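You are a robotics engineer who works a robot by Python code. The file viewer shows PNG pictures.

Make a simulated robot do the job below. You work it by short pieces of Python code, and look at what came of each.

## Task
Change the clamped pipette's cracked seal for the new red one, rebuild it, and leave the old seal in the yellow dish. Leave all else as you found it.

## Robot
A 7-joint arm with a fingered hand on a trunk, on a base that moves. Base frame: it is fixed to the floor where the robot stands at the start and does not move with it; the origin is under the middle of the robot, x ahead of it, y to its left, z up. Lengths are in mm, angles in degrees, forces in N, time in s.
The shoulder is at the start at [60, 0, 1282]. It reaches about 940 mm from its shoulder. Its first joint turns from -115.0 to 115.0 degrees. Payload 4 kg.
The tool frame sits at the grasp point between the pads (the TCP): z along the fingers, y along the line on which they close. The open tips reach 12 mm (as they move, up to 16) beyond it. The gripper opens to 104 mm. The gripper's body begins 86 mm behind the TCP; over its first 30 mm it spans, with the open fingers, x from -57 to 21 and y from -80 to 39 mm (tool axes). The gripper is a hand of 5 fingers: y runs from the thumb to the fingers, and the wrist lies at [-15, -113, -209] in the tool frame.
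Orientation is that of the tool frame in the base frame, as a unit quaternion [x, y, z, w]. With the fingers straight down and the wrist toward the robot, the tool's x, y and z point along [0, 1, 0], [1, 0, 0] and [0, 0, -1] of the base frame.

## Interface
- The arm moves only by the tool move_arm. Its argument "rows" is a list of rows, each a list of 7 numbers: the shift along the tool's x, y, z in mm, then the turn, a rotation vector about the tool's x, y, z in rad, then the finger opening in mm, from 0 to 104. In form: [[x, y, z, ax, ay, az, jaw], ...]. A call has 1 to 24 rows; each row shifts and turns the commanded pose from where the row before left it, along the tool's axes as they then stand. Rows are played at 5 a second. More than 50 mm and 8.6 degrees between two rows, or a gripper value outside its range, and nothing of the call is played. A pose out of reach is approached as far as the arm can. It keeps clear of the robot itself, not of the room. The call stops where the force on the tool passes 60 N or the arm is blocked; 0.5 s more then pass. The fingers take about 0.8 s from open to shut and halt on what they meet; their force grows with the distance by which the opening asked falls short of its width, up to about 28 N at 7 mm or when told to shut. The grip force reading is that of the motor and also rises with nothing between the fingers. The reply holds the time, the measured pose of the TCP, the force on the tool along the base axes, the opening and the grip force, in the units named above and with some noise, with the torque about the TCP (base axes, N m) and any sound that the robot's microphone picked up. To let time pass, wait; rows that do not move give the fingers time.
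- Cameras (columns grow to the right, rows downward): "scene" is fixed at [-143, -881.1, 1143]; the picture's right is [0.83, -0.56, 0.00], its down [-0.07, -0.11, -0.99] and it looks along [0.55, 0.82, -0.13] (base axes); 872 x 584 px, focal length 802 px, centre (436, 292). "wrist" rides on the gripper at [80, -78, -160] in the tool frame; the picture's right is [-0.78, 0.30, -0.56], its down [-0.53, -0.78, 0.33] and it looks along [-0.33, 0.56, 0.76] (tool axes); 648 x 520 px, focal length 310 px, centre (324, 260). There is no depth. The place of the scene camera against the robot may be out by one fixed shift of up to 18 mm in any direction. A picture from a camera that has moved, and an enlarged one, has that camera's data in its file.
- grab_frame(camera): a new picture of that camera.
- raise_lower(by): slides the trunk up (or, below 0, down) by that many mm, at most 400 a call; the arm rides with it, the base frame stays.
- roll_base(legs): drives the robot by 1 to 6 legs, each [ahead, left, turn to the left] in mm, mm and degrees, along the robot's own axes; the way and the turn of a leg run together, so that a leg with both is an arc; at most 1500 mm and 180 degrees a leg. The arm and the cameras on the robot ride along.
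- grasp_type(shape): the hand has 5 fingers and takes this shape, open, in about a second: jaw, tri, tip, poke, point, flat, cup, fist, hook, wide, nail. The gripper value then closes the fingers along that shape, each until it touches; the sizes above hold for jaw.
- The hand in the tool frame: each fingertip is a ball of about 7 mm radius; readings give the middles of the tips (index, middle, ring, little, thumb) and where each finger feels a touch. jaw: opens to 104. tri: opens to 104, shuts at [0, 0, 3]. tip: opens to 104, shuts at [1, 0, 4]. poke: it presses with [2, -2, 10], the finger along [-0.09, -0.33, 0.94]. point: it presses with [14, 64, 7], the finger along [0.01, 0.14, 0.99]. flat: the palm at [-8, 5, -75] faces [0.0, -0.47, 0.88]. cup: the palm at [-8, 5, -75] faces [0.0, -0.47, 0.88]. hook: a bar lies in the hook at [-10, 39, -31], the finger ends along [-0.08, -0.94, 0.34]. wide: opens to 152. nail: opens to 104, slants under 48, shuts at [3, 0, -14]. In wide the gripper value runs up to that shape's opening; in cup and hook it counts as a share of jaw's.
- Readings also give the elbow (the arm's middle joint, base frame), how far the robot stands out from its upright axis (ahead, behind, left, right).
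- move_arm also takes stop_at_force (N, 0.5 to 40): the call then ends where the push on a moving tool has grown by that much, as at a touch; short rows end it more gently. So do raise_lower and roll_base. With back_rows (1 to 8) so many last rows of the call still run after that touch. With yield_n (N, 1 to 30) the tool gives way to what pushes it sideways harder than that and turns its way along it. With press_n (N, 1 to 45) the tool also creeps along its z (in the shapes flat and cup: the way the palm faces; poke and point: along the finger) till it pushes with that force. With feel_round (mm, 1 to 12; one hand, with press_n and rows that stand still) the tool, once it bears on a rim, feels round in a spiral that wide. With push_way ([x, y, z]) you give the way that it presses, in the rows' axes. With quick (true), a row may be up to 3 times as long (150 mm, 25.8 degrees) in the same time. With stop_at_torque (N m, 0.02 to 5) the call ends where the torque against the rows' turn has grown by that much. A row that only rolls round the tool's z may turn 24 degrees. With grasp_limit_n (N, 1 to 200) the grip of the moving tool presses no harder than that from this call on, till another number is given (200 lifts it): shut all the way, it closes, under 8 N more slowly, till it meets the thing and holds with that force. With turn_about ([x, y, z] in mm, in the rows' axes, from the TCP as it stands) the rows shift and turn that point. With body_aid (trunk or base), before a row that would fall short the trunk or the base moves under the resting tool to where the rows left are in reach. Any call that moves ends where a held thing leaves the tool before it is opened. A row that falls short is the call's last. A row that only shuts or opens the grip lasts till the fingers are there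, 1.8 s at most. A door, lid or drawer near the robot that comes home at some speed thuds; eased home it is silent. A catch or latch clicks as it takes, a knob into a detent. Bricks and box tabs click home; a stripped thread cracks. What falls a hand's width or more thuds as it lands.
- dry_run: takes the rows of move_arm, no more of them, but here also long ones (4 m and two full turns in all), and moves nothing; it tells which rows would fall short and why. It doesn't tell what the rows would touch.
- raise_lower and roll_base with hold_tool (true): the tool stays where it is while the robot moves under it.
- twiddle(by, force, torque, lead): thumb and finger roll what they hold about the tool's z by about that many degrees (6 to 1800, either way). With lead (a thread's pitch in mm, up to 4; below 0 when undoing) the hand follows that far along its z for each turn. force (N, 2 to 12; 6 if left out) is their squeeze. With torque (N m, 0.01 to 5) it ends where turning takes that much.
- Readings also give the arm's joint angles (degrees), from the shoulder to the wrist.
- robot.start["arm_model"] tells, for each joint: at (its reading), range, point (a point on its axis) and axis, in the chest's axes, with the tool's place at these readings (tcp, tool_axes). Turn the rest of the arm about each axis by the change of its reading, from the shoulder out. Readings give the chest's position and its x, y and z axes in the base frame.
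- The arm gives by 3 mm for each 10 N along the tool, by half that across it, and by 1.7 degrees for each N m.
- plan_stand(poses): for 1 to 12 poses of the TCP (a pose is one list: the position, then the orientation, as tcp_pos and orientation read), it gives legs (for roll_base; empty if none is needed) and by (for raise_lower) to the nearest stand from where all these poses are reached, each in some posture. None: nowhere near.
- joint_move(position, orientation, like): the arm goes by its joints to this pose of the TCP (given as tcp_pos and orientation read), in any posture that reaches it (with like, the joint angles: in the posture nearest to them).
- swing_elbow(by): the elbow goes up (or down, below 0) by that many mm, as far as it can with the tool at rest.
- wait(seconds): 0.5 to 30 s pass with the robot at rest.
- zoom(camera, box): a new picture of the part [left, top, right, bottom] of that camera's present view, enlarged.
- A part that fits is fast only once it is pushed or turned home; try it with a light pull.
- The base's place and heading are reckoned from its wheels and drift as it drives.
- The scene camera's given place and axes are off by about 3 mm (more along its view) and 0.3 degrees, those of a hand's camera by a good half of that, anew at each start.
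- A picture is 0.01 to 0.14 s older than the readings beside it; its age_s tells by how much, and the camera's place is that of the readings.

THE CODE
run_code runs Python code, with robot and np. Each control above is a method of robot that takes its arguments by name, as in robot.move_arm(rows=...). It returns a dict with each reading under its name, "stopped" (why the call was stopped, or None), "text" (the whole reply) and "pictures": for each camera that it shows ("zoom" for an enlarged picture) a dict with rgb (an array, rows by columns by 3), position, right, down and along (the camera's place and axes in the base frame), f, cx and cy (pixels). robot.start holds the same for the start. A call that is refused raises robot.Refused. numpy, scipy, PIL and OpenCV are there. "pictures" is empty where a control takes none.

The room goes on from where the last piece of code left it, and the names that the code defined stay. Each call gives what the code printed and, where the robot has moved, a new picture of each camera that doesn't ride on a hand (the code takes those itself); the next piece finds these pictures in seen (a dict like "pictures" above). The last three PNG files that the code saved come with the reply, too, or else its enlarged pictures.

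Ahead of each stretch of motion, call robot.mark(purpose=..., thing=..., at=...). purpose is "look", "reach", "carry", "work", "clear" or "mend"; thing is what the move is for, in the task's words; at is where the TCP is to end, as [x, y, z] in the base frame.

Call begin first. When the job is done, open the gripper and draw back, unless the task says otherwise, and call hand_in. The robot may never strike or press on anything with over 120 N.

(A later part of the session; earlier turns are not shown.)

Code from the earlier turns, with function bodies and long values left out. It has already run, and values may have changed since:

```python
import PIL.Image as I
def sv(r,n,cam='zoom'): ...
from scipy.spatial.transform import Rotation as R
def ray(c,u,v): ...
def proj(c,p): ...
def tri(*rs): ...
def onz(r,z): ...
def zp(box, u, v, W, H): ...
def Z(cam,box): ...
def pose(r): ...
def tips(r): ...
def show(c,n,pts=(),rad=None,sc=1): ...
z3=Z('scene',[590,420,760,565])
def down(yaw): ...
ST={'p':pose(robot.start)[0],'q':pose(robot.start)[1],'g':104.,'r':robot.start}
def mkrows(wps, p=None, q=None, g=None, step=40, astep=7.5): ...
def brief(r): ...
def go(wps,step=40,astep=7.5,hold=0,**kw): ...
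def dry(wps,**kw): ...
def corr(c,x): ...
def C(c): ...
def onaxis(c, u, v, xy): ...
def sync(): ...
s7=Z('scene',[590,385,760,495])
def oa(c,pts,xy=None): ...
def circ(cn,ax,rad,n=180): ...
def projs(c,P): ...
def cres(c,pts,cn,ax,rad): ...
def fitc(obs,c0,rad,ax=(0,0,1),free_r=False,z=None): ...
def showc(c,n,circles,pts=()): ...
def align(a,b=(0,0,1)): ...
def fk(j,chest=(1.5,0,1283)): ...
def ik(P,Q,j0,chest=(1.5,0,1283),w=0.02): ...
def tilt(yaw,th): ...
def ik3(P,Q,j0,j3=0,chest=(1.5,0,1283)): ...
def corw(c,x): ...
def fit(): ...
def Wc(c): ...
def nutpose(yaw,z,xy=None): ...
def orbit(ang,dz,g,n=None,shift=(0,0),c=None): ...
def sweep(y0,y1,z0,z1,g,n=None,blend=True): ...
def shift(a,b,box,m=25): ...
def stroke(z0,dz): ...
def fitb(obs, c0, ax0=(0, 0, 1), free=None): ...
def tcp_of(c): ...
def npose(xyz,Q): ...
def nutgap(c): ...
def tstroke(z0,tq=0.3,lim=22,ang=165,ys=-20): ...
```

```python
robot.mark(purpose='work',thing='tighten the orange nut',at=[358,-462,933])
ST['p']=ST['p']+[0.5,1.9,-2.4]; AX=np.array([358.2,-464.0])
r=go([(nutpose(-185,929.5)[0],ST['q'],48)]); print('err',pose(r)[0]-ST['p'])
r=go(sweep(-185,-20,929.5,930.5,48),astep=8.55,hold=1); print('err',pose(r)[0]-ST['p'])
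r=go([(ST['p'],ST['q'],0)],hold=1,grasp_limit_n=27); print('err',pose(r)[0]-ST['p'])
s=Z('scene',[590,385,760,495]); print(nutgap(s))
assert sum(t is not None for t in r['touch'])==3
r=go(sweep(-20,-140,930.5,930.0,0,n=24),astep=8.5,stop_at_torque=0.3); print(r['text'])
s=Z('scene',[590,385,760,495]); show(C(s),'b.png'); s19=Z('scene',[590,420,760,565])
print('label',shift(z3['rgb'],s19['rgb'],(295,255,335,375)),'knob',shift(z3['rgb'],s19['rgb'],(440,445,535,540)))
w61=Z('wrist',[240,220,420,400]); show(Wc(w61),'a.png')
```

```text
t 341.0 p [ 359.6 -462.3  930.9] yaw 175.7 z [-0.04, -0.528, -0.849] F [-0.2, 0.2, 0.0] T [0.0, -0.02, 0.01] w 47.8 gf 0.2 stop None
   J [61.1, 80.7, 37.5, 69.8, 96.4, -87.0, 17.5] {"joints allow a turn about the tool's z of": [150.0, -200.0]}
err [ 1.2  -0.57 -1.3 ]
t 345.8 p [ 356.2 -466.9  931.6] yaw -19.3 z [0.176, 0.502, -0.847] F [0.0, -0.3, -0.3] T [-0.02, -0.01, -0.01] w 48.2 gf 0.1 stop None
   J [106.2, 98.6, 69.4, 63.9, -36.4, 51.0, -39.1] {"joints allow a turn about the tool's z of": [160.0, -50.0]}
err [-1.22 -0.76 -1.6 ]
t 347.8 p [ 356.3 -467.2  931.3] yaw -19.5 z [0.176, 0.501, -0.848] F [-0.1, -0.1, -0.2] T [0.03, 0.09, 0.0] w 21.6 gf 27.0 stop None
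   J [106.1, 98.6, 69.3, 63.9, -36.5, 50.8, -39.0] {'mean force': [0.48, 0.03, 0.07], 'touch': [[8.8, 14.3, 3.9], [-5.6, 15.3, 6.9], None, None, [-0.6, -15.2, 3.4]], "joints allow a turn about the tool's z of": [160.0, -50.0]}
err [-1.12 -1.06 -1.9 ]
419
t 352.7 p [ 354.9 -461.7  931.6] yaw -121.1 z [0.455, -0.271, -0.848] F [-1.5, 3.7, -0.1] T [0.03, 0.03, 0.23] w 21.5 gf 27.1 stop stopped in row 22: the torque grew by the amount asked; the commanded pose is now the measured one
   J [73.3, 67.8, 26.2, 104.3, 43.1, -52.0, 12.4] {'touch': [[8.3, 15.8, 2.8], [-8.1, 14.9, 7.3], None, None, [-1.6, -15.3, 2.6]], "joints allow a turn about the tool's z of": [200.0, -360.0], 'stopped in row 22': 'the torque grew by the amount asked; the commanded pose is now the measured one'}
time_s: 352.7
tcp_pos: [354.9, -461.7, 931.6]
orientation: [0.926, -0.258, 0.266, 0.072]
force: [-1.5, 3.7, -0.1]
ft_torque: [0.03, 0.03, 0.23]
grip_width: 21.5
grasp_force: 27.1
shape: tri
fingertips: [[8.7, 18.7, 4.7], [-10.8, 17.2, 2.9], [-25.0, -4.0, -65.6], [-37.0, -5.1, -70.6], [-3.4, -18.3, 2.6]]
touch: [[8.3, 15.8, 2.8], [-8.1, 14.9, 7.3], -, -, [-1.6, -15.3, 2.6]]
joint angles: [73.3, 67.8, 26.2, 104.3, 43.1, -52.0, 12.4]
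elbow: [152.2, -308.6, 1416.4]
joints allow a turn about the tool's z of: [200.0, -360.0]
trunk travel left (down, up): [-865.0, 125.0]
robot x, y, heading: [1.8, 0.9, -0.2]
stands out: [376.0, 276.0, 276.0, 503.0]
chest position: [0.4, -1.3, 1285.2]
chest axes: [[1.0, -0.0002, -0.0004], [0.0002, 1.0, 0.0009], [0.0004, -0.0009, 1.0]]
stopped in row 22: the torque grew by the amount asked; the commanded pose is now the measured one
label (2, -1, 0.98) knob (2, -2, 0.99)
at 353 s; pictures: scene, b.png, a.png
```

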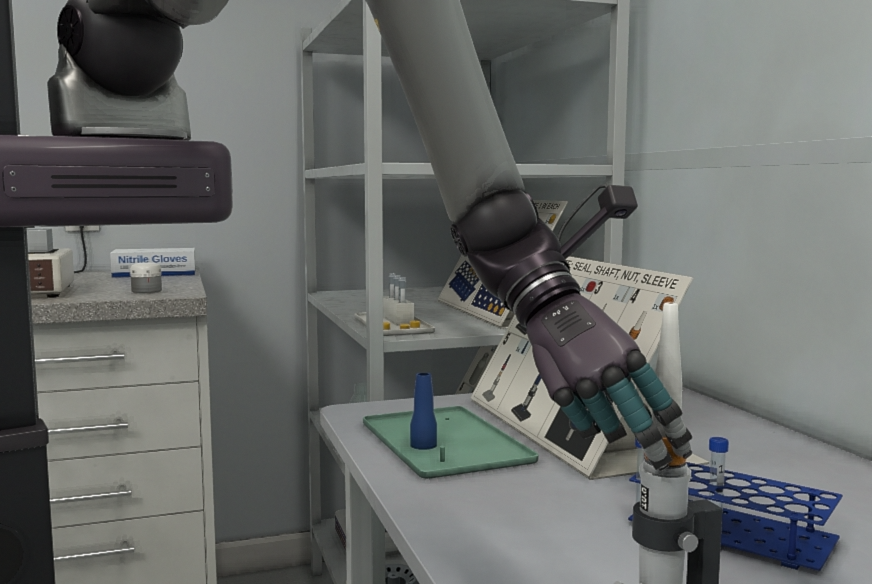

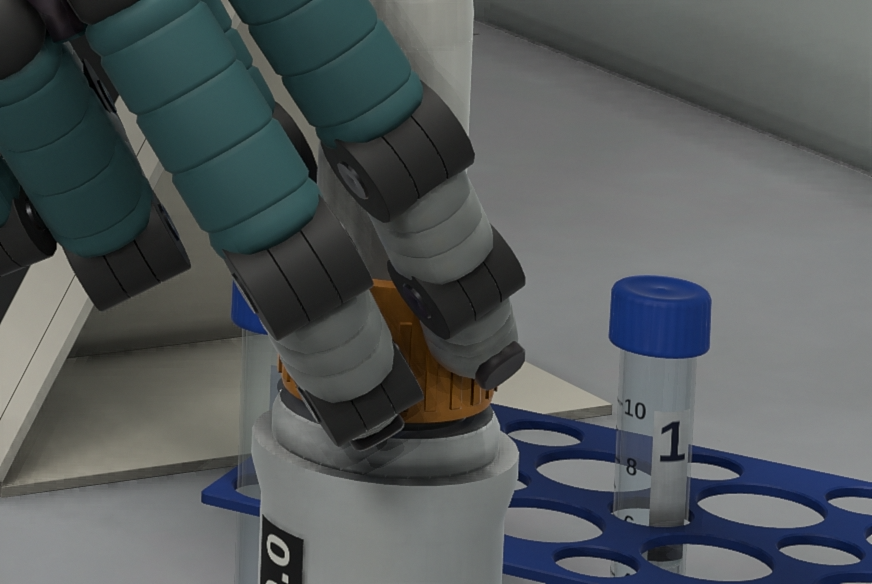

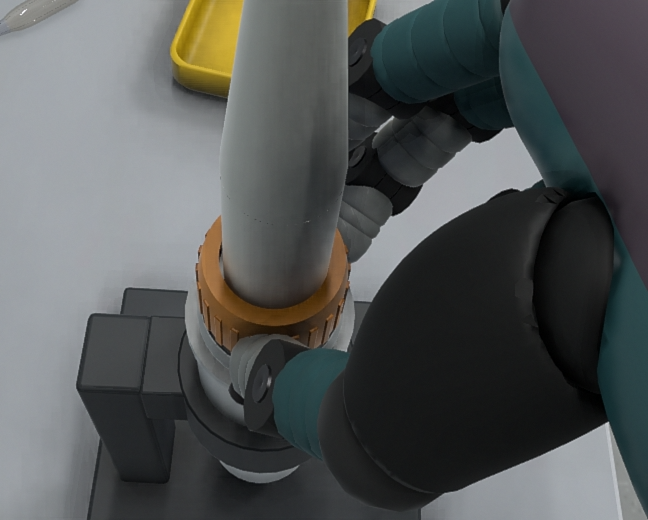

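```python
sA=Z('scene',[640,425,700,475])
r=go(orbit(-10,0,0,n=10,shift=(-0.3,0.6)),astep=8.5,stop_at_torque=0.2,hold=2); print(r['fingertips'],r.get('heard'))
sB=Z('scene',[640,425,700,475]); s19=Z('scene',[590,420,760,565])
print('label',shift(z3['rgb'],s19['rgb'],(295,255,335,375)),'knob',shift(z3['rgb'],s19['rgb'],(440,445,535,540)))
I.fromarray(np.vstack([sA['rgb'][250:520],sB['rgb'][250:520]])).save('a.png')
```

```text
t 355.2 p [ 354.6 -461.1  931. ] yaw -125.3 z [0.431, -0.301, -0.851] F [-2.1, 0.5, 0.4] T [-0.01, 0.03, 0.42] w 21.2 gf 27.2 stop stopped in row 6: the torque grew by the amount asked; the commanded pose is now the measured one
   J [71.8, 68.1, 26.7, 103.4, 48.4, -54.4, 12.4] {'touch': [[8.2, 16.3, 4.0], [-5.5, 14.6, 7.7], None, None, [-0.7, -14.5, 2.7]], "joints allow a turn about the tool's z of": [190.0, -360.0], 'stopped in row 6': 'the torque grew by the amount asked; the commanded pose is now the measured one'}
[[8.7, 18.7, 4.7], [-10.1, 17.9, 4.1], [-25.0, -4.0, -65.6], [-37.0, -5.1, -70.6], [-3.4, -18.3, 2.6]] None
label (2, -1, 0.98) knob (2, -2, 0.99)
at 355 s; pictures: scene, a.png
```

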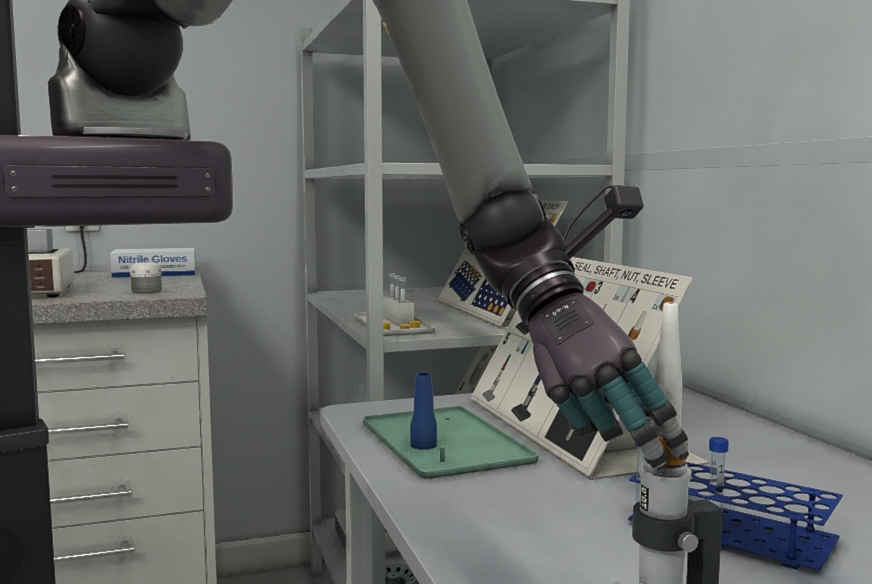

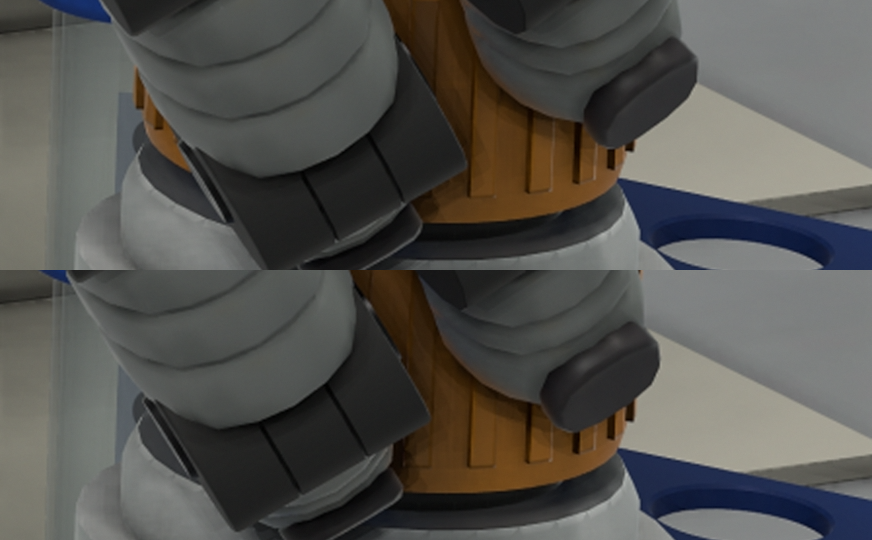

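```python
robot.mark(purpose='clear',thing='orange nut',at=[299,-421,1041])
p,q=ST['p'].copy(),ST['q']
r=go([(p,q,50)])
r=go([(p-q.apply([0,0,40]),q,54,20),(p-q.apply([0,0,130]),q,54,45)])
s62=Z('scene',[590,385,760,495]); print('nut row',nutgap(s62),'at first',nutgap(s7))
a=s7['rgb'];b=s62['rgb']
I.fromarray(np.hstack([a[220:500,250:530],b[220:500,250:530]])).resize((1120,560),I.LANCZOS).save('c.png')
robot.mark(purpose='reach',thing='blue sleeve on the tray',at=[486,89,838])
Qd=down(-5); SLV=np.array([486.0,89.0])
wps=[([380,-200,1030],tilt(-65,15),54),([*SLV+[-3,-15],930],Qd,50),([*SLV,890],Qd,48,20)]
print(robot.dry_run(rows=mkrows(wps,step=42,astep=8)[0])['text'])
r=go(wps,step=42,astep=8,hold=1); print('err',pose(r)[0]-ST['p'])
w63=Z('wrist',[190,270,360,410]); showc(Wc(w63),'a.png',[([*SLV,754.3],(0,0,1),20),([*SLV,861.3],(0,0,1),10.8)])
s63=Z('scene',[385,345,475,465]); showc(C(s63),'b.png',[([*SLV,754.3],(0,0,1),20),([*SLV,861.3],(0,0,1),10.8)],tips(r))
```

```text
t 356.8 p [ 354.8 -461.6  931.1] yaw -125.9 z [0.43, -0.305, -0.849] F [0.6, 1.4, 0.4] T [0.02, 0.0, 0.02] w 50.8 gf 0.1 stop None
   J [71.7, 68.1, 26.8, 103.2, 49.0, -54.6, 12.5] {'mean force': [-0.41, 0.58, -0.49], "joints allow a turn about the tool's z of": [190.0, -360.0]}
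t 358.3 p [ 298.9 -420.7 1042.9] yaw -125.9 z [0.43, -0.305, -0.849] F [0.2, 0.5, -0.3] T [-0.02, -0.01, 0.0] w 52.3 gf 0.2 stop None
   J [78.7, 46.2, 30.7, 122.7, 54.5, -51.4, 11.5] {"joints allow a turn about the tool's z of": [160.0, -360.0]}
nut row 422 at first 423
every row is in reach
fingertips at the last pose, as now bent (base frame): [[526.0, 93.0, 886.0], [526.0, 75.0, 886.0], [483.0, 63.0, 946.0], [481.0, 52.0, 952.0], [458.0, 91.0, 888.0]]
t 363.3 p [493.2  86.8 890.4] yaw -5.8 z [0.003, -0.006, -1.0] F [0.4, -0.4, 0.2] T [0.02, 0.02, -0.01] w 47.9 gf 0.1 stop None
   J [16.1, 70.1, 32.1, 115.1, 33.5, -48.9, -41.7] {"joints allow a turn about the tool's z of": [320.0, -230.0]}
err [ 7.2 -2.2  0.4]
at 363 s; pictures: scene, c.png, a.png, b.png
```

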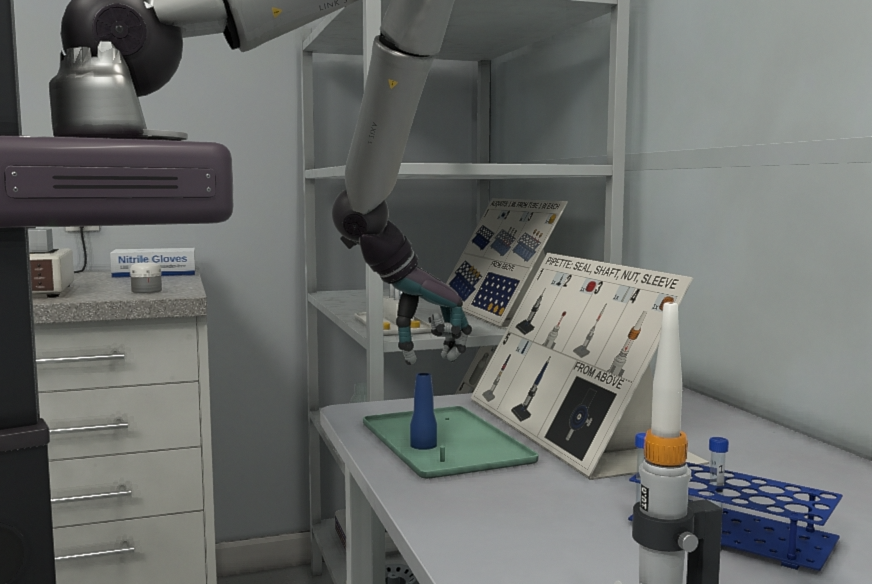

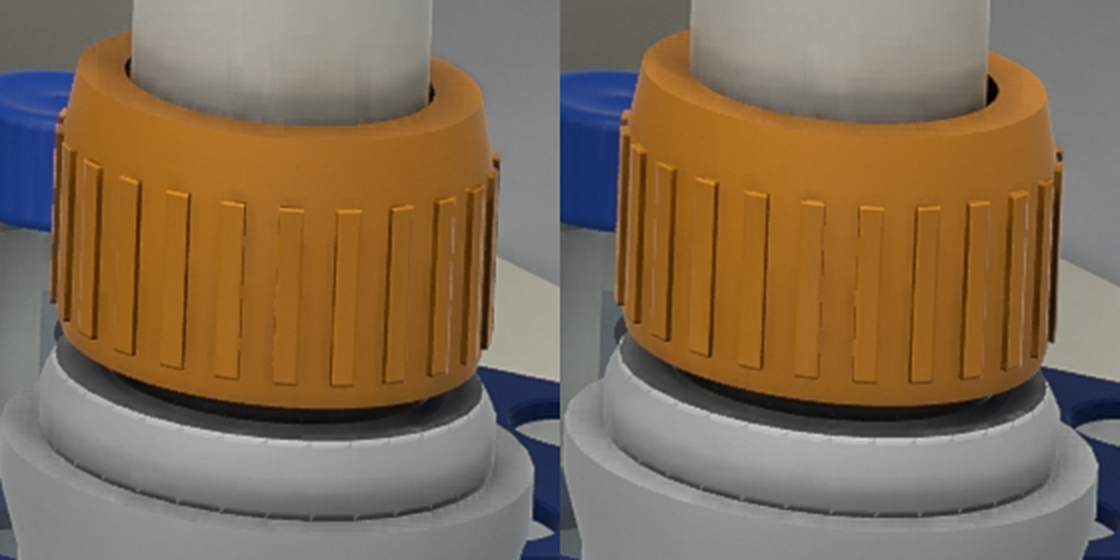

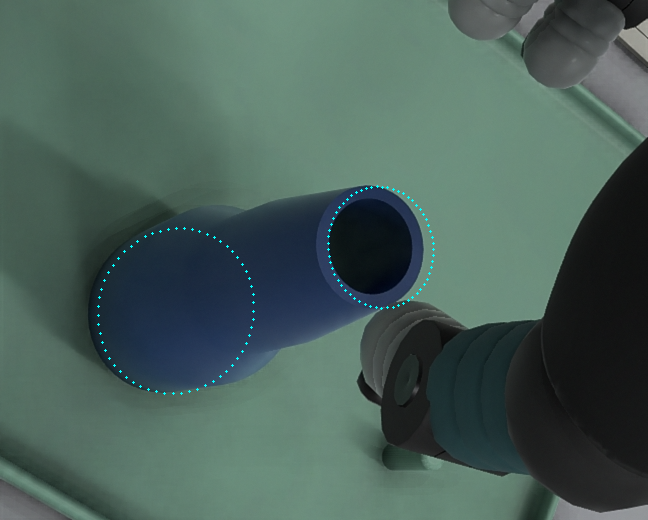

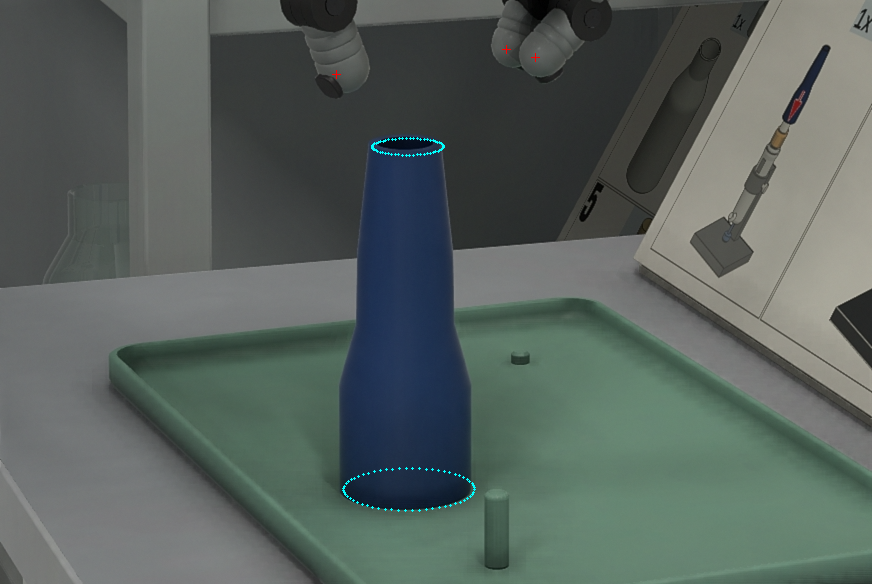

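```python
tp=fitc([(Wc(w63),[(316,245),(330,203),(368,185),(405,200),(423,250),(410,291),(375,308),(338,294)]),(C(s63),[(371,146),(406,137),(442,146),(406,155)])],[486,90,861],10.8)
p,q=tcp_of(w63); p2,q2=pose(r); print(p,p2)
ST['p']=(p+p2)/2; ST['q']=R.from_quat([q.as_quat(),q2.as_quat()]).mean()
SLV=tp[:2]+(ST['p']-p)[:2]
r=go([([*SLV,872],Qd,46,10),([*SLV,838],Qd,44,17)],hold=2); print('err',pose(r)[0]-ST['p'],r['fingertips'])
w64=Z('wrist',[200,260,370,400]); showc(Wc(w64),'a.png',[([*tp[:2],754.3],(0,0,1),20),(tp[:3],(0,0,1),10.8)]); print(tcp_of(w64)[0])
s64=Z('scene',[385,345,475,465]); show(C(s64),'b.png',tips(r),7)
```

```text
fit [485.75  90.79 860.9   10.8 ] rms 0.35
[494.4   87.48 889.97] [493.2  86.8 890.4]
t 364.8 p [484.3  91.1 838.4] yaw -4.8 z [-0.006, 0.0, -1.0] F [-0.7, -0.2, 0.6] T [-0.01, -0.02, 0.02] w 43.8 gf 0.1 stop None
   J [15.5, 79.3, 30.2, 110.6, 27.1, -51.2, -39.8] {'mean force': [-0.15, 0.24, -0.38], "joints allow a turn about the tool's z of": [330.0, -230.0]}
err [-0.85  0.64  0.4 ] [[8.5, 28.6, 4.6], [-9.0, 29.3, 4.0], [-25.0, -7.3, -55.7], [-35.8, -7.8, -62.5], [0.3, -29.9, 2.9]]
[484.47  91.62 838.35]
at 365 s; pictures: scene, a.png, b.png
```

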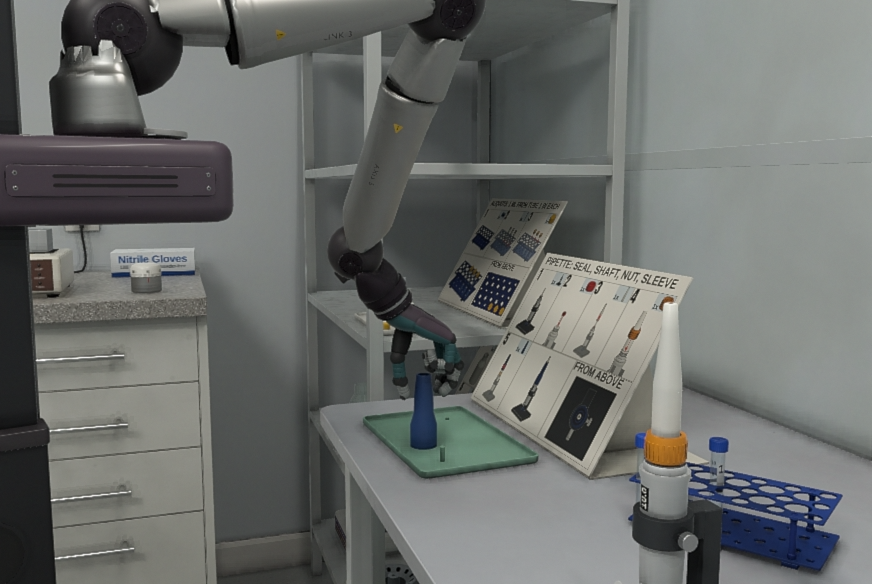

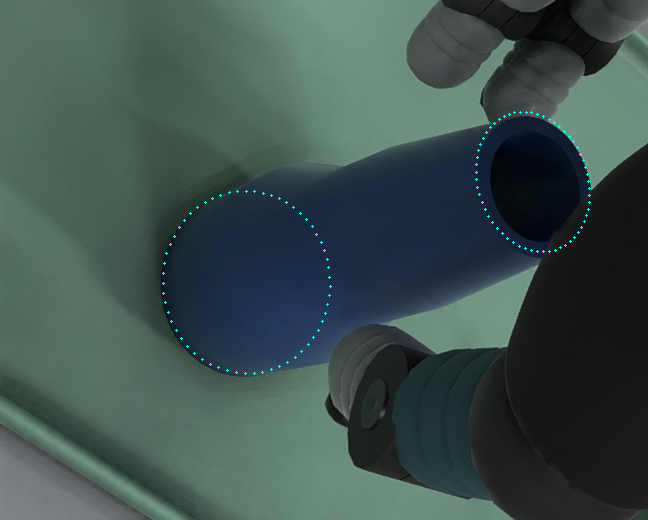

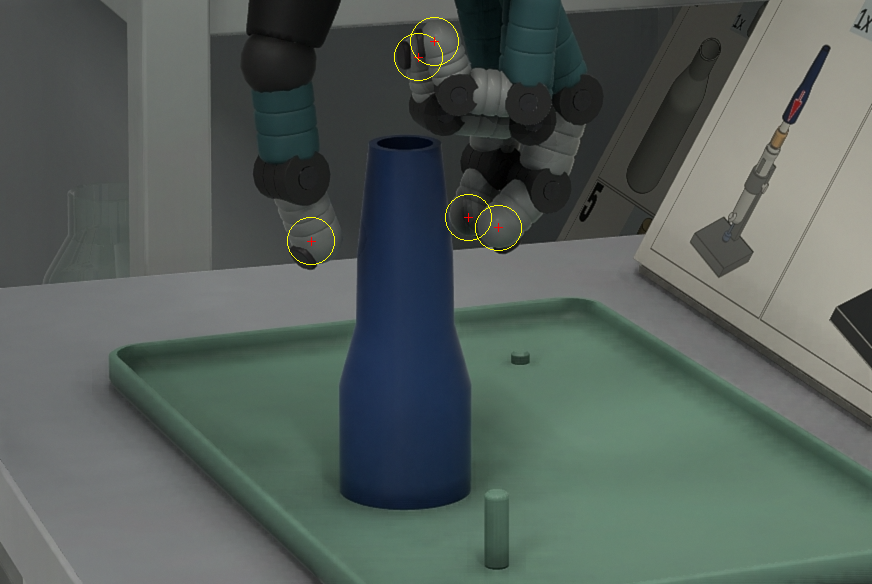

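```python
pc=ST['p']+[0.8,-0.4,0]
r=go([(pc,Qd,34),(pc,Qd,0)],hold=1,grasp_limit_n=17); print(r['fingertips'])
assert sum(t is not None for t in r['touch'])==3
robot.mark(purpose='carry',thing='blue sleeve onto the pipette',at=[358,-464,996])
AX=np.array([358.5,-463.7]); Qh=down(-42)
wps=[(pc+[0,0,24],Qd,0,8),(pc+[-5,-15,90],Qd,0,35),([385,-370,1160],down(-38),0),([*AX,1160],Qh,0,35)]
print(robot.dry_run(rows=mkrows(wps,step=44)[0])['text'])
r=go(wps,step=44)
r=go([([*AX,1138],Qh,0,8)],hold=2); print('err',pose(r)[0]-ST['p'],r['fingertips']); r65=r
s65=Z('scene',[560,140,800,330]); show(C(s65),'b.png')
w65=Z('wrist',[170,270,360,420]); show(Wc(w65),'a.png')
```

```text
t 367.1 p [485.7  91.4 836.6] yaw -4.8 z [-0.006, 0.0, -1.0] F [0.5, -0.5, -0.2] T [-0.04, 0.01, 0.0] w 20.2 gf 17.0 stop None
   J [15.5, 79.5, 30.1, 110.5, 27.0, -51.2, -39.7] {'mean force': [0.15, 0.37, 0.27], 'touch': [[7.0, 12.2, 3.7], [-6.7, 14.3, 4.1], None, None, [0.6, -12.0, 3.2]], "joints allow a turn about the tool's z of": [330.0, -230.0]}
[[9.4, 15.9, 4.5], [-8.6, 17.7, 4.3], [-25.3, -6.7, -59.7], [-35.8, -8.2, -66.4], [-0.6, -16.5, 2.9]]
every row is in reach
fingertips at the last pose, as now bent (base frame): [[377.0, -469.0, 1154.0], [367.0, -484.0, 1154.0], [337.0, -479.0, 1218.0], [329.0, -486.0, 1224.0], [347.0, -453.0, 1155.0]]
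t 372.8 p [ 360.4 -465.7 1157.8] yaw -41.8 z [0.0, 0.004, -1.0] F [-0.6, 0.2, -0.7] T [-0.02, 0.02, -0.01] w 20.2 gf 16.9 stop None
   J [72.8, 30.9, 12.8, 98.3, 21.8, 18.2, -40.7] {'touch': [[6.7, 13.9, 4.0], [-7.3, 14.0, 3.9], None, None, [-0.7, -11.9, 2.6]], "joints allow a turn about the tool's z of": [170.0, -140.0]}
t 374.1 p [ 357.9 -464.6 1136.2] yaw -41.8 z [0.002, 0.005, -1.0] F [0.5, 0.0, 0.8] T [-0.02, 0.0, 0.02] w 19.0 gf 17.4 stop None
   J [74.1, 33.3, 14.5, 99.2, 22.4, 15.0, -42.5] {'mean force': [0.16, -0.14, -0.26], 'touch': [[7.6, 11.7, 3.8], [-7.1, 13.7, 4.5], None, None, [-1.3, -11.9, 3.5]], "joints allow a turn about the tool's z of": [180.0, -160.0]}
err [-0.6 -0.9 -1.8] [[9.2, 15.1, 4.0], [-9.4, 17.3, 3.1], [-25.1, -4.1, -65.5], [-36.9, -5.0, -69.5], [-1.4, -16.7, 3.1]]
at 374 s; pictures: scene, b.png, a.png
```

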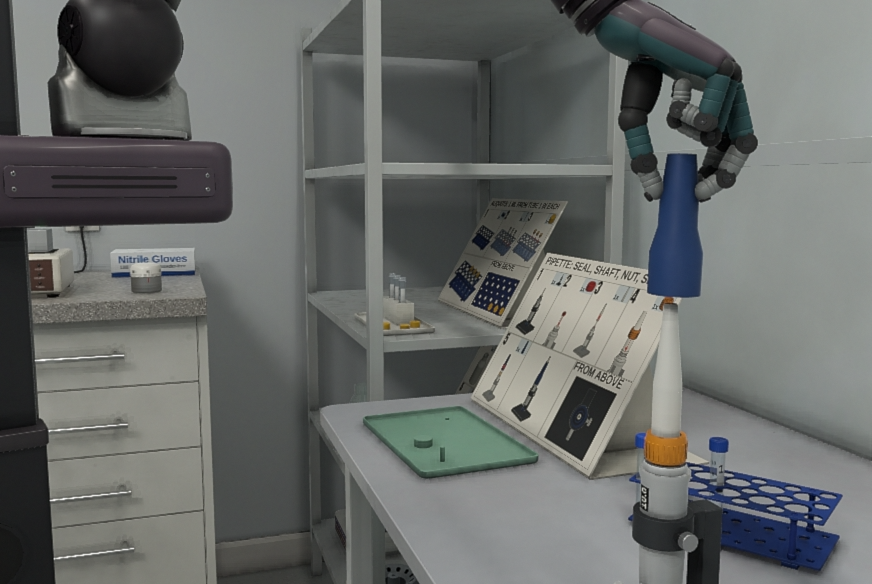

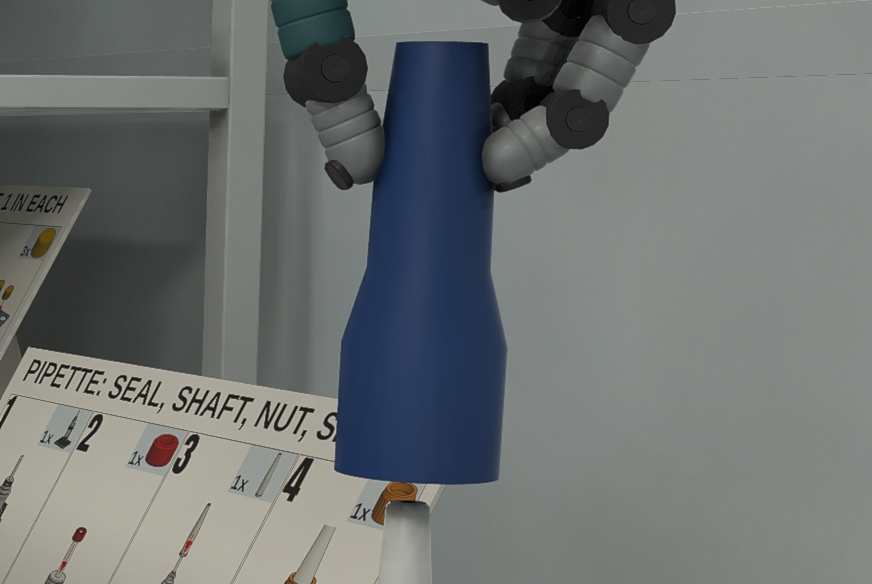

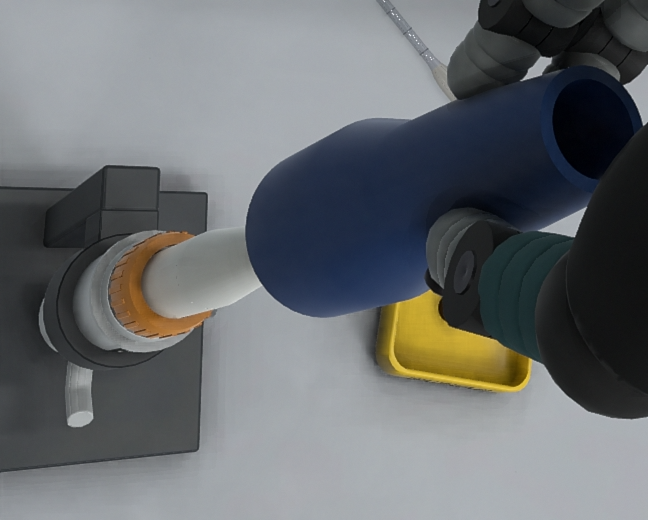

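```python
cnV,aV=fitb([(Wc(w65),[(246,225),(252,192),(255,268),(280,303),(320,318)],0,20),
 (C(s65),[(335,471),(370,480),(420,483),(470,484),(498,479)],0,20),
 (C(s65),[(397,42),(488,43)],107,10.8),
 (Wc(w65),[(540,115),(550,80),(582,66),(620,82),(555,165),(590,192)],107,10.8),
 (Wc(w65),[(553,118),(560,90),(585,79),(615,92),(568,160)],107,8.5)],[361,-464,1051])
nt=fitc([(Wc(w65),[(128,285),(135,258),(152,241),(136,308),(158,328),(180,331)]),(C(s62),[(290,252),(494,272),(312,275),(392,295),(452,292)])],[358,-464,939],15.2)
showc(Wc(w65),'a.png',[(cnV,aV,20),(cnV+107*aV,aV,10.8),(nt[:3],(0,0,1),15.2)]); showc(C(s65),'b.png',[(cnV,aV,20),(cnV+107*aV,aV,10.8),([*AX,1044.5],(0,0,1),5.4)])
```

```text
centre [ 359.39 -465.59 1052.98] axis [0.012, -0.015, 1.0] tilt 1.1 rms 0.43
fit [ 359.81 -463.64  938.37   15.2 ] rms 0.64
at 374 s; pictures: a.png, b.png
```

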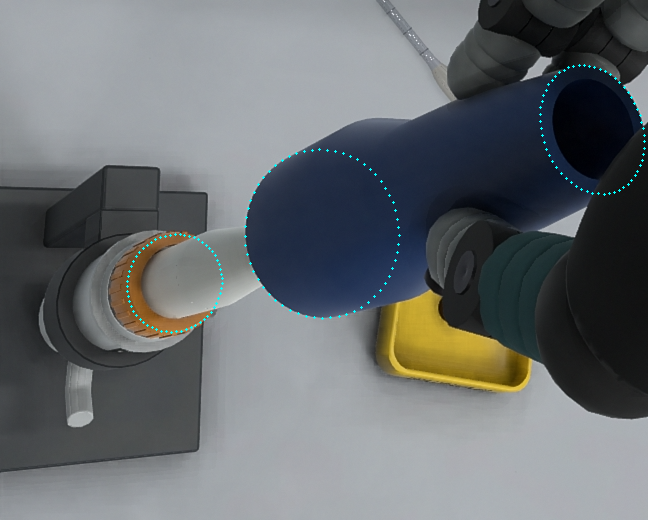

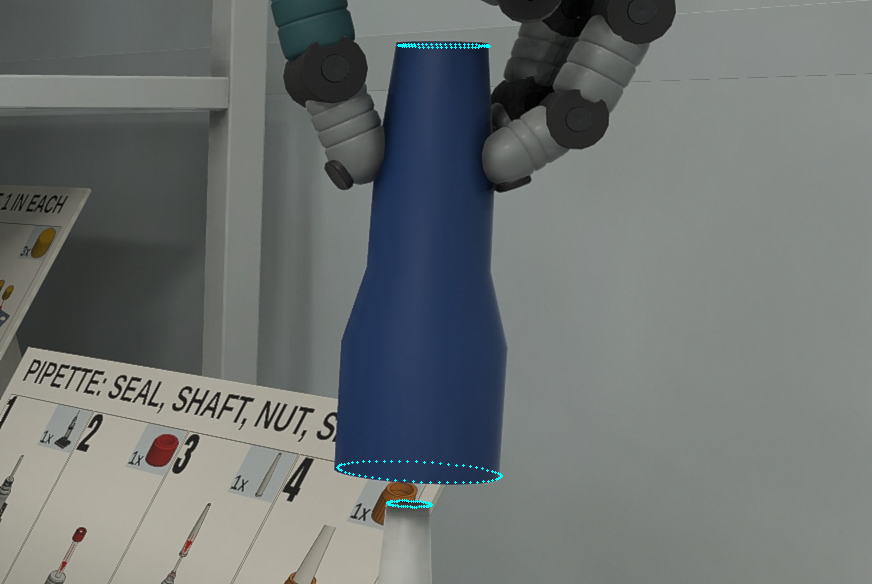

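```python
p,q=tcp_of(w65); VT=q.inv().apply(cnV-p); Qh2=align(aV)*ST['q']
foot=ST['p']+ST['q'].apply(VT)+[-0.4,2.3,0]; pc=foot-Qh2.apply(VT)
robot.mark(purpose='work',thing='push the blue sleeve home',at=[358,-464,994])
r=go([(pc+[0,0,-10],Qh2,0,5),(pc+[0,0,-106],Qh2,0,5)],stop_at_force=3); print('err',pose(r)[0]-ST['p'])
s66=Z('scene',[570,280,790,490]); show(C(s66),'b.png')
s67=Z('scene',[600,395,740,490]); show(C(s67),'c.png')
w66=Z('wrist',[190,270,370,400]); show(Wc(w66),'a.png')
```

```text
t 379.2 p [ 357.  -460.6 1031.3] yaw -41.7 z [0.012, -0.008, -1.0] F [-0.6, 0.0, -0.2] T [0.02, 0.01, 0.0] w 19.2 gf 17.1 stop None
   J [81.6, 48.1, 24.2, 101.5, 20.2, -1.5, -49.1] {'touch': [[7.7, 12.1, 3.8], [-5.8, 14.5, 5.1], None, None, [0.4, -13.2, 3.8]], "joints allow a turn about the tool's z of": [30.0, -180.0]}
err [-0.08 -0.43 -0.67]
at 379 s; pictures: scene, b.png, c.png, a.png
```

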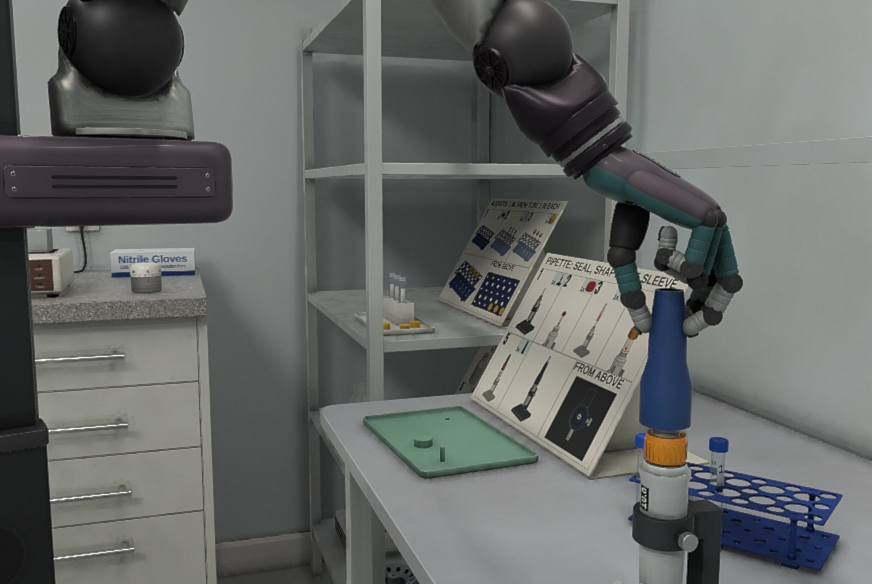

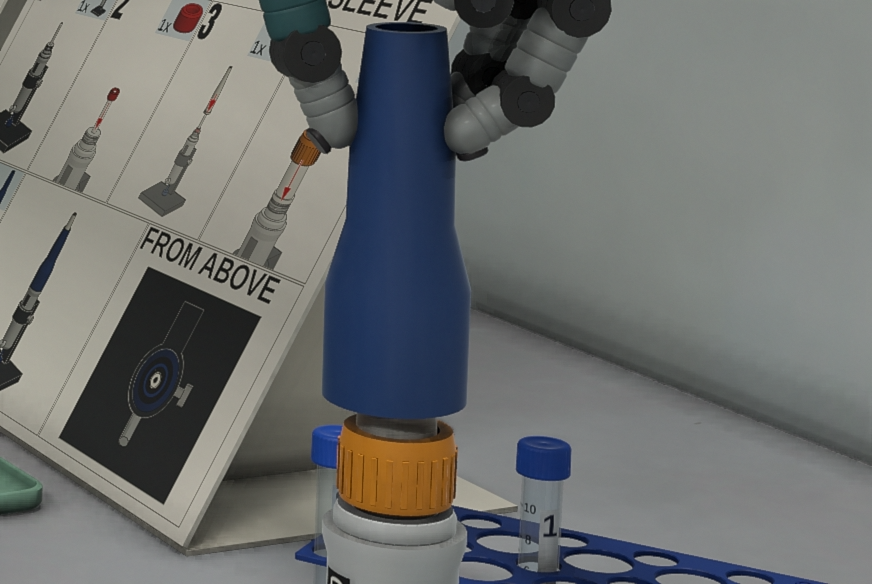

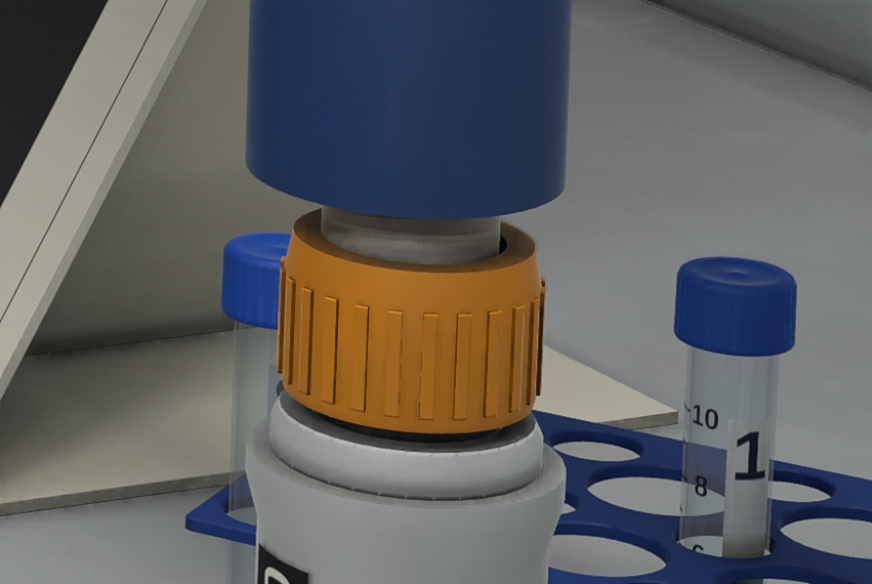

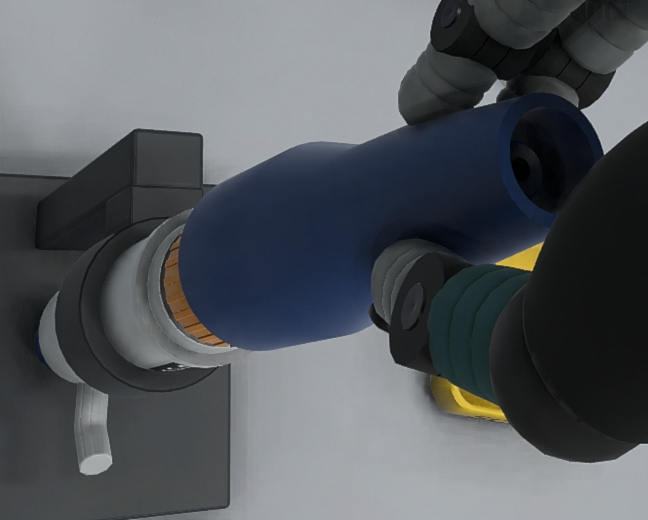

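```python
cnV,aV=fitb([(Wc(w66),[(179,255),(187,218),(188,298),(215,335),(255,351)],0,20),
 (C(s67),[(246,163),(300,200),(400,218),(480,217),(540,205),(564,187)],0,20),
 (C(s66),[(366,28),(447,29)],107,10.8),
 (Wc(w66),[(499,150),(510,110),(540,94),(580,110),(603,155),(515,198),(548,226)],107,10.8)],[357,-462,947])
cl=fitc([(Wc(w66),[(146,285),(152,250),(170,220),(155,325),(185,355),(215,364)]),(C(s67),[(246,458),(566,482),(300,487),(400,510),(480,510)])],[358,-464,909],20)
showc(Wc(w66),'a.png',[(cnV,aV,20),(cnV+107*aV,aV,10.8),(cl[:3],(0,0,1),20)]); showc(C(s67),'b.png',[(cnV,aV,20),(cl[:3],(0,0,1),20)])
```

```text
centre [ 360.64 -460.64  947.58] axis [-0.021, -0.012, 1.0] tilt 1.4 rms 0.43
fit [ 359.4  -465.24  909.79   20.  ] rms 1.13
at 379 s; pictures: a.png, b.png
```

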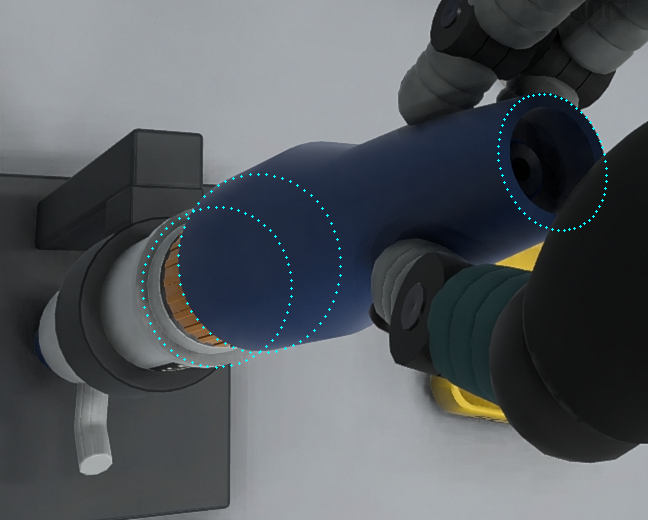

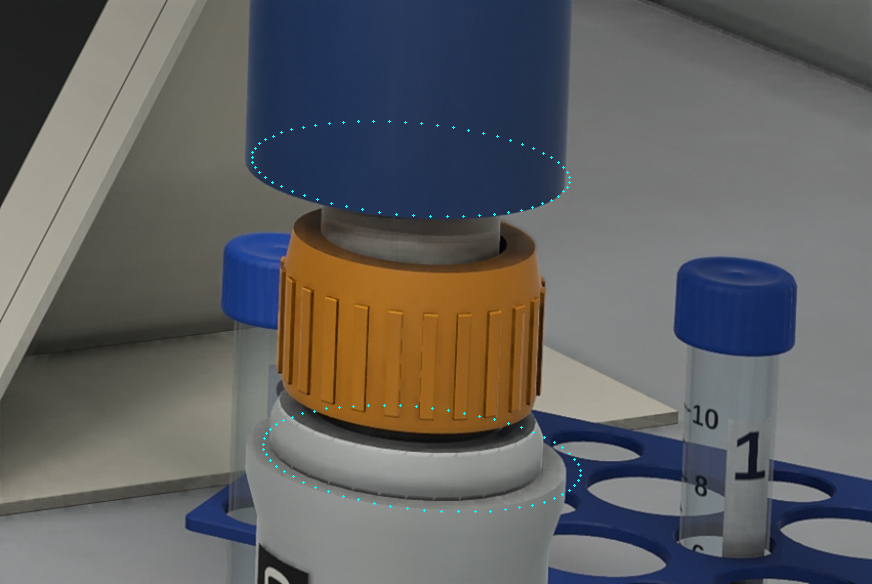

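```python
print('scene lateral: sleeve bottom',oa(s67,[(405,175)]),'top',oa(s66,[(406.5,28)]),'nut',oa(s67,[(414.5,243),(411,340)]),'tip',oa(s65,[(407,503)]))
w67=Z('wrist',[215,310,285,380])
showc(Wc(w67),'a.png',[([*AX,909.8],(0,0,1),20),([*AX,920],(0,0,1),16.5),(cnV,aV,20),([*AX,877],(0,0,1),23.6)])
w68=Z('wrist',[315,285,370,340]); showc(Wc(w68),'b.png',[([*AX,1045],(0,0,1),1.9),(cnV+107*aV,aV,8.5)])
```

```text
scene lateral: sleeve bottom [(947.6, -1.48)] top [(1055.5, -1.86)] nut [(938.6, 0.03), (925.5, 0.05)] tip [(1044.8, -0.6)]
at 379 s; pictures: a.png, b.png
```

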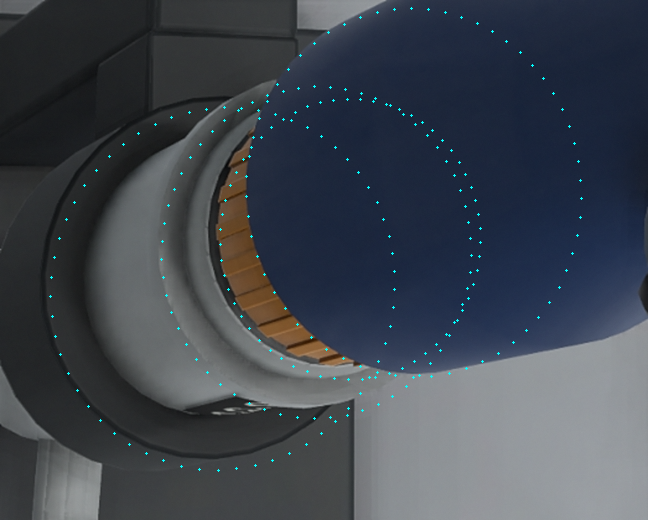

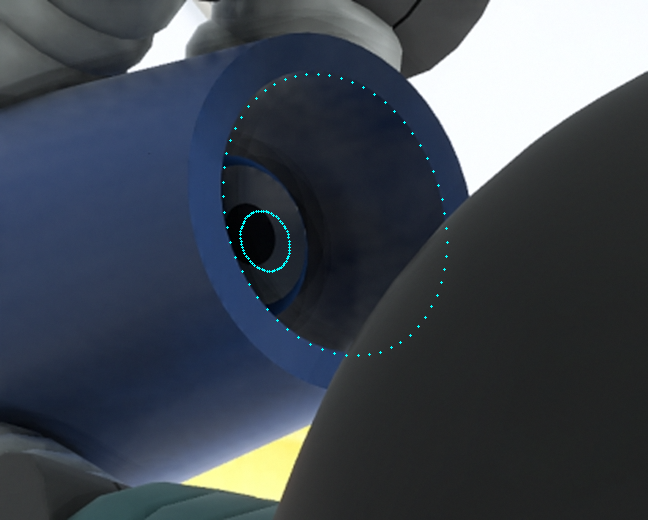

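```python
pc=ST['p']+[-0.1,-1.7,0]
r=go([(pc+[0,0,-4],Qh2,0,2),(pc+[0,0,-40],Qh2,0,2)],stop_at_force=5,grasp_limit_n=24); print(r.get('heard'),r['fingertips'])
s68=Z('scene',[590,420,760,565]); show(C(s68),'b.png')
s69=Z('scene',[570,280,790,490]); show(C(s69),'c.png')
w69=Z('wrist',[190,250,400,400]); show(Wc(w69),'a.png')
```

```text
t 384.2 p [ 358.  -462.5  993.1] yaw -41.8 z [0.012, -0.008, -1.0] F [-0.1, 1.0, 0.6] T [0.0, 0.0, 0.0] w 17.8 gf 23.8 stop stopped in row 21: the force on the tool changed by as much as was asked; the commanded pose now lies on the row's line, as far along as the tool got
   J [82.7, 54.2, 25.5, 99.9, 17.8, -5.3, -49.8] {'touch': [[6.7, 10.6, 4.3], [-6.0, 14.4, 7.7], None, None, [-0.9, -13.3, 3.1]], "joints allow a turn about the tool's z of": [40.0, -180.0], 'heard': 'snap', 'stopped in row 21': "the force on the tool changed by as much as was asked; the commanded pose now lies on the row's line, as far along as the tool got"}
snap [[9.4, 13.8, 4.1], [-9.1, 16.8, 3.1], [-25.1, -4.1, -65.5], [-36.9, -5.0, -69.5], [-1.4, -16.7, 3.1]]
at 384 s; pictures: scene, b.png, c.png, a.png
```

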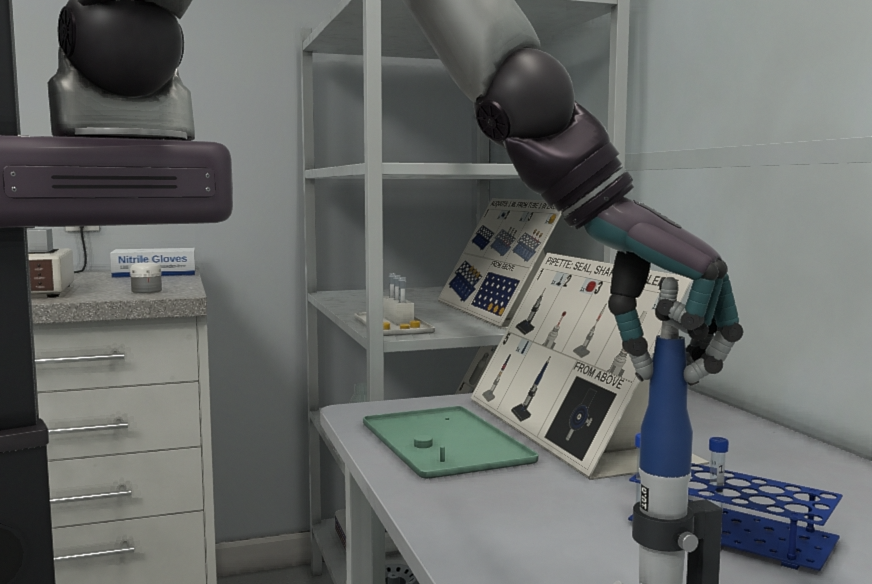

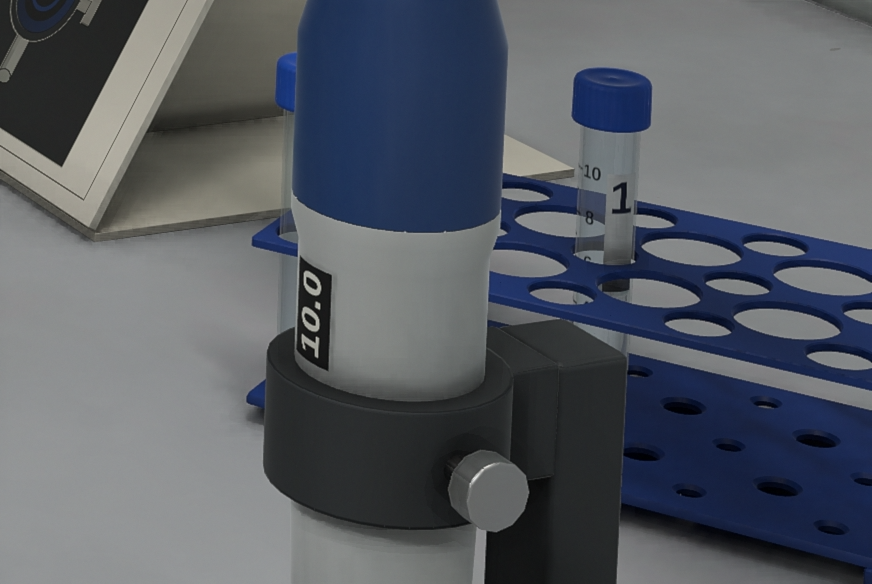

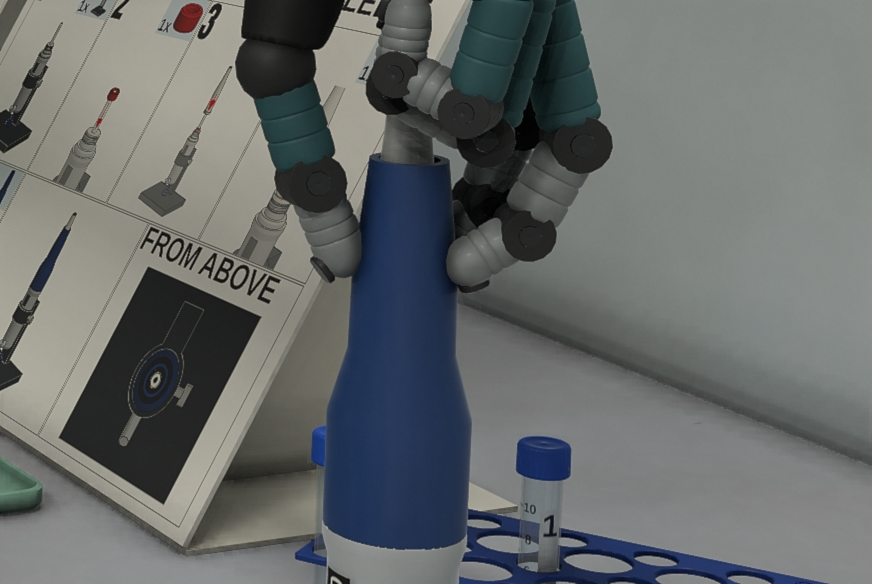

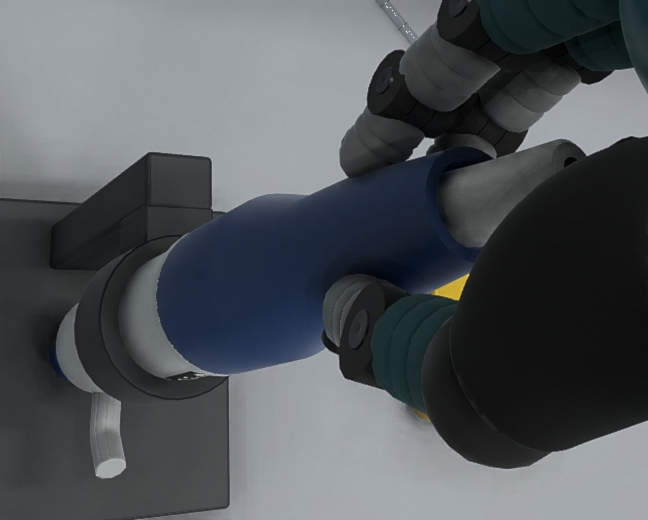

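```python
ST['q']=Qh2; p0_=np.array([pc[0],pc[1],993.3]); ST['p']=p0_.copy()
r=go([(p0_+[0,0,3.0],Qh2,0,0.5)],stop_at_force=2.5,hold=2); print(r.get('heard'))
s70=Z('scene',[590,420,760,565]); show(C(s70),'b.png')
print('seam',shift(s68['rgb'],s70['rgb'],(300,180,495,250)),'vs start',shift(z3['rgb'],s70['rgb'],(300,180,495,250)),'label',shift(z3['rgb'],s70['rgb'],(295,255,335,375)))
```

```text
t 385.7 p [ 357.8 -462.6  993.4] yaw -41.8 z [0.012, -0.008, -1.0] F [-0.7, 1.4, -2.1] T [-0.04, 0.0, 0.0] w 17.7 gf 24.0 stop stopped in row 5: the force on the tool changed by as much as was asked; the commanded pose now lies on the row's line, as far along as the tool got
   J [82.7, 54.2, 25.5, 99.9, 17.8, -5.4, -49.8] {'touch': [[7.0, 10.7, 3.5], [-5.5, 14.1, 7.6], None, None, [-0.8, -13.2, 3.1]], "joints allow a turn about the tool's z of": [40.0, -180.0], 'stopped in row 5': "the force on the tool changed by as much as was asked; the commanded pose now lies on the row's line, as far along as the tool got"}
None
seam (0, 0, 1.0) vs start (2, -1, 1.0) label (2, -1, 0.98)
at 386 s; pictures: scene, b.png
```

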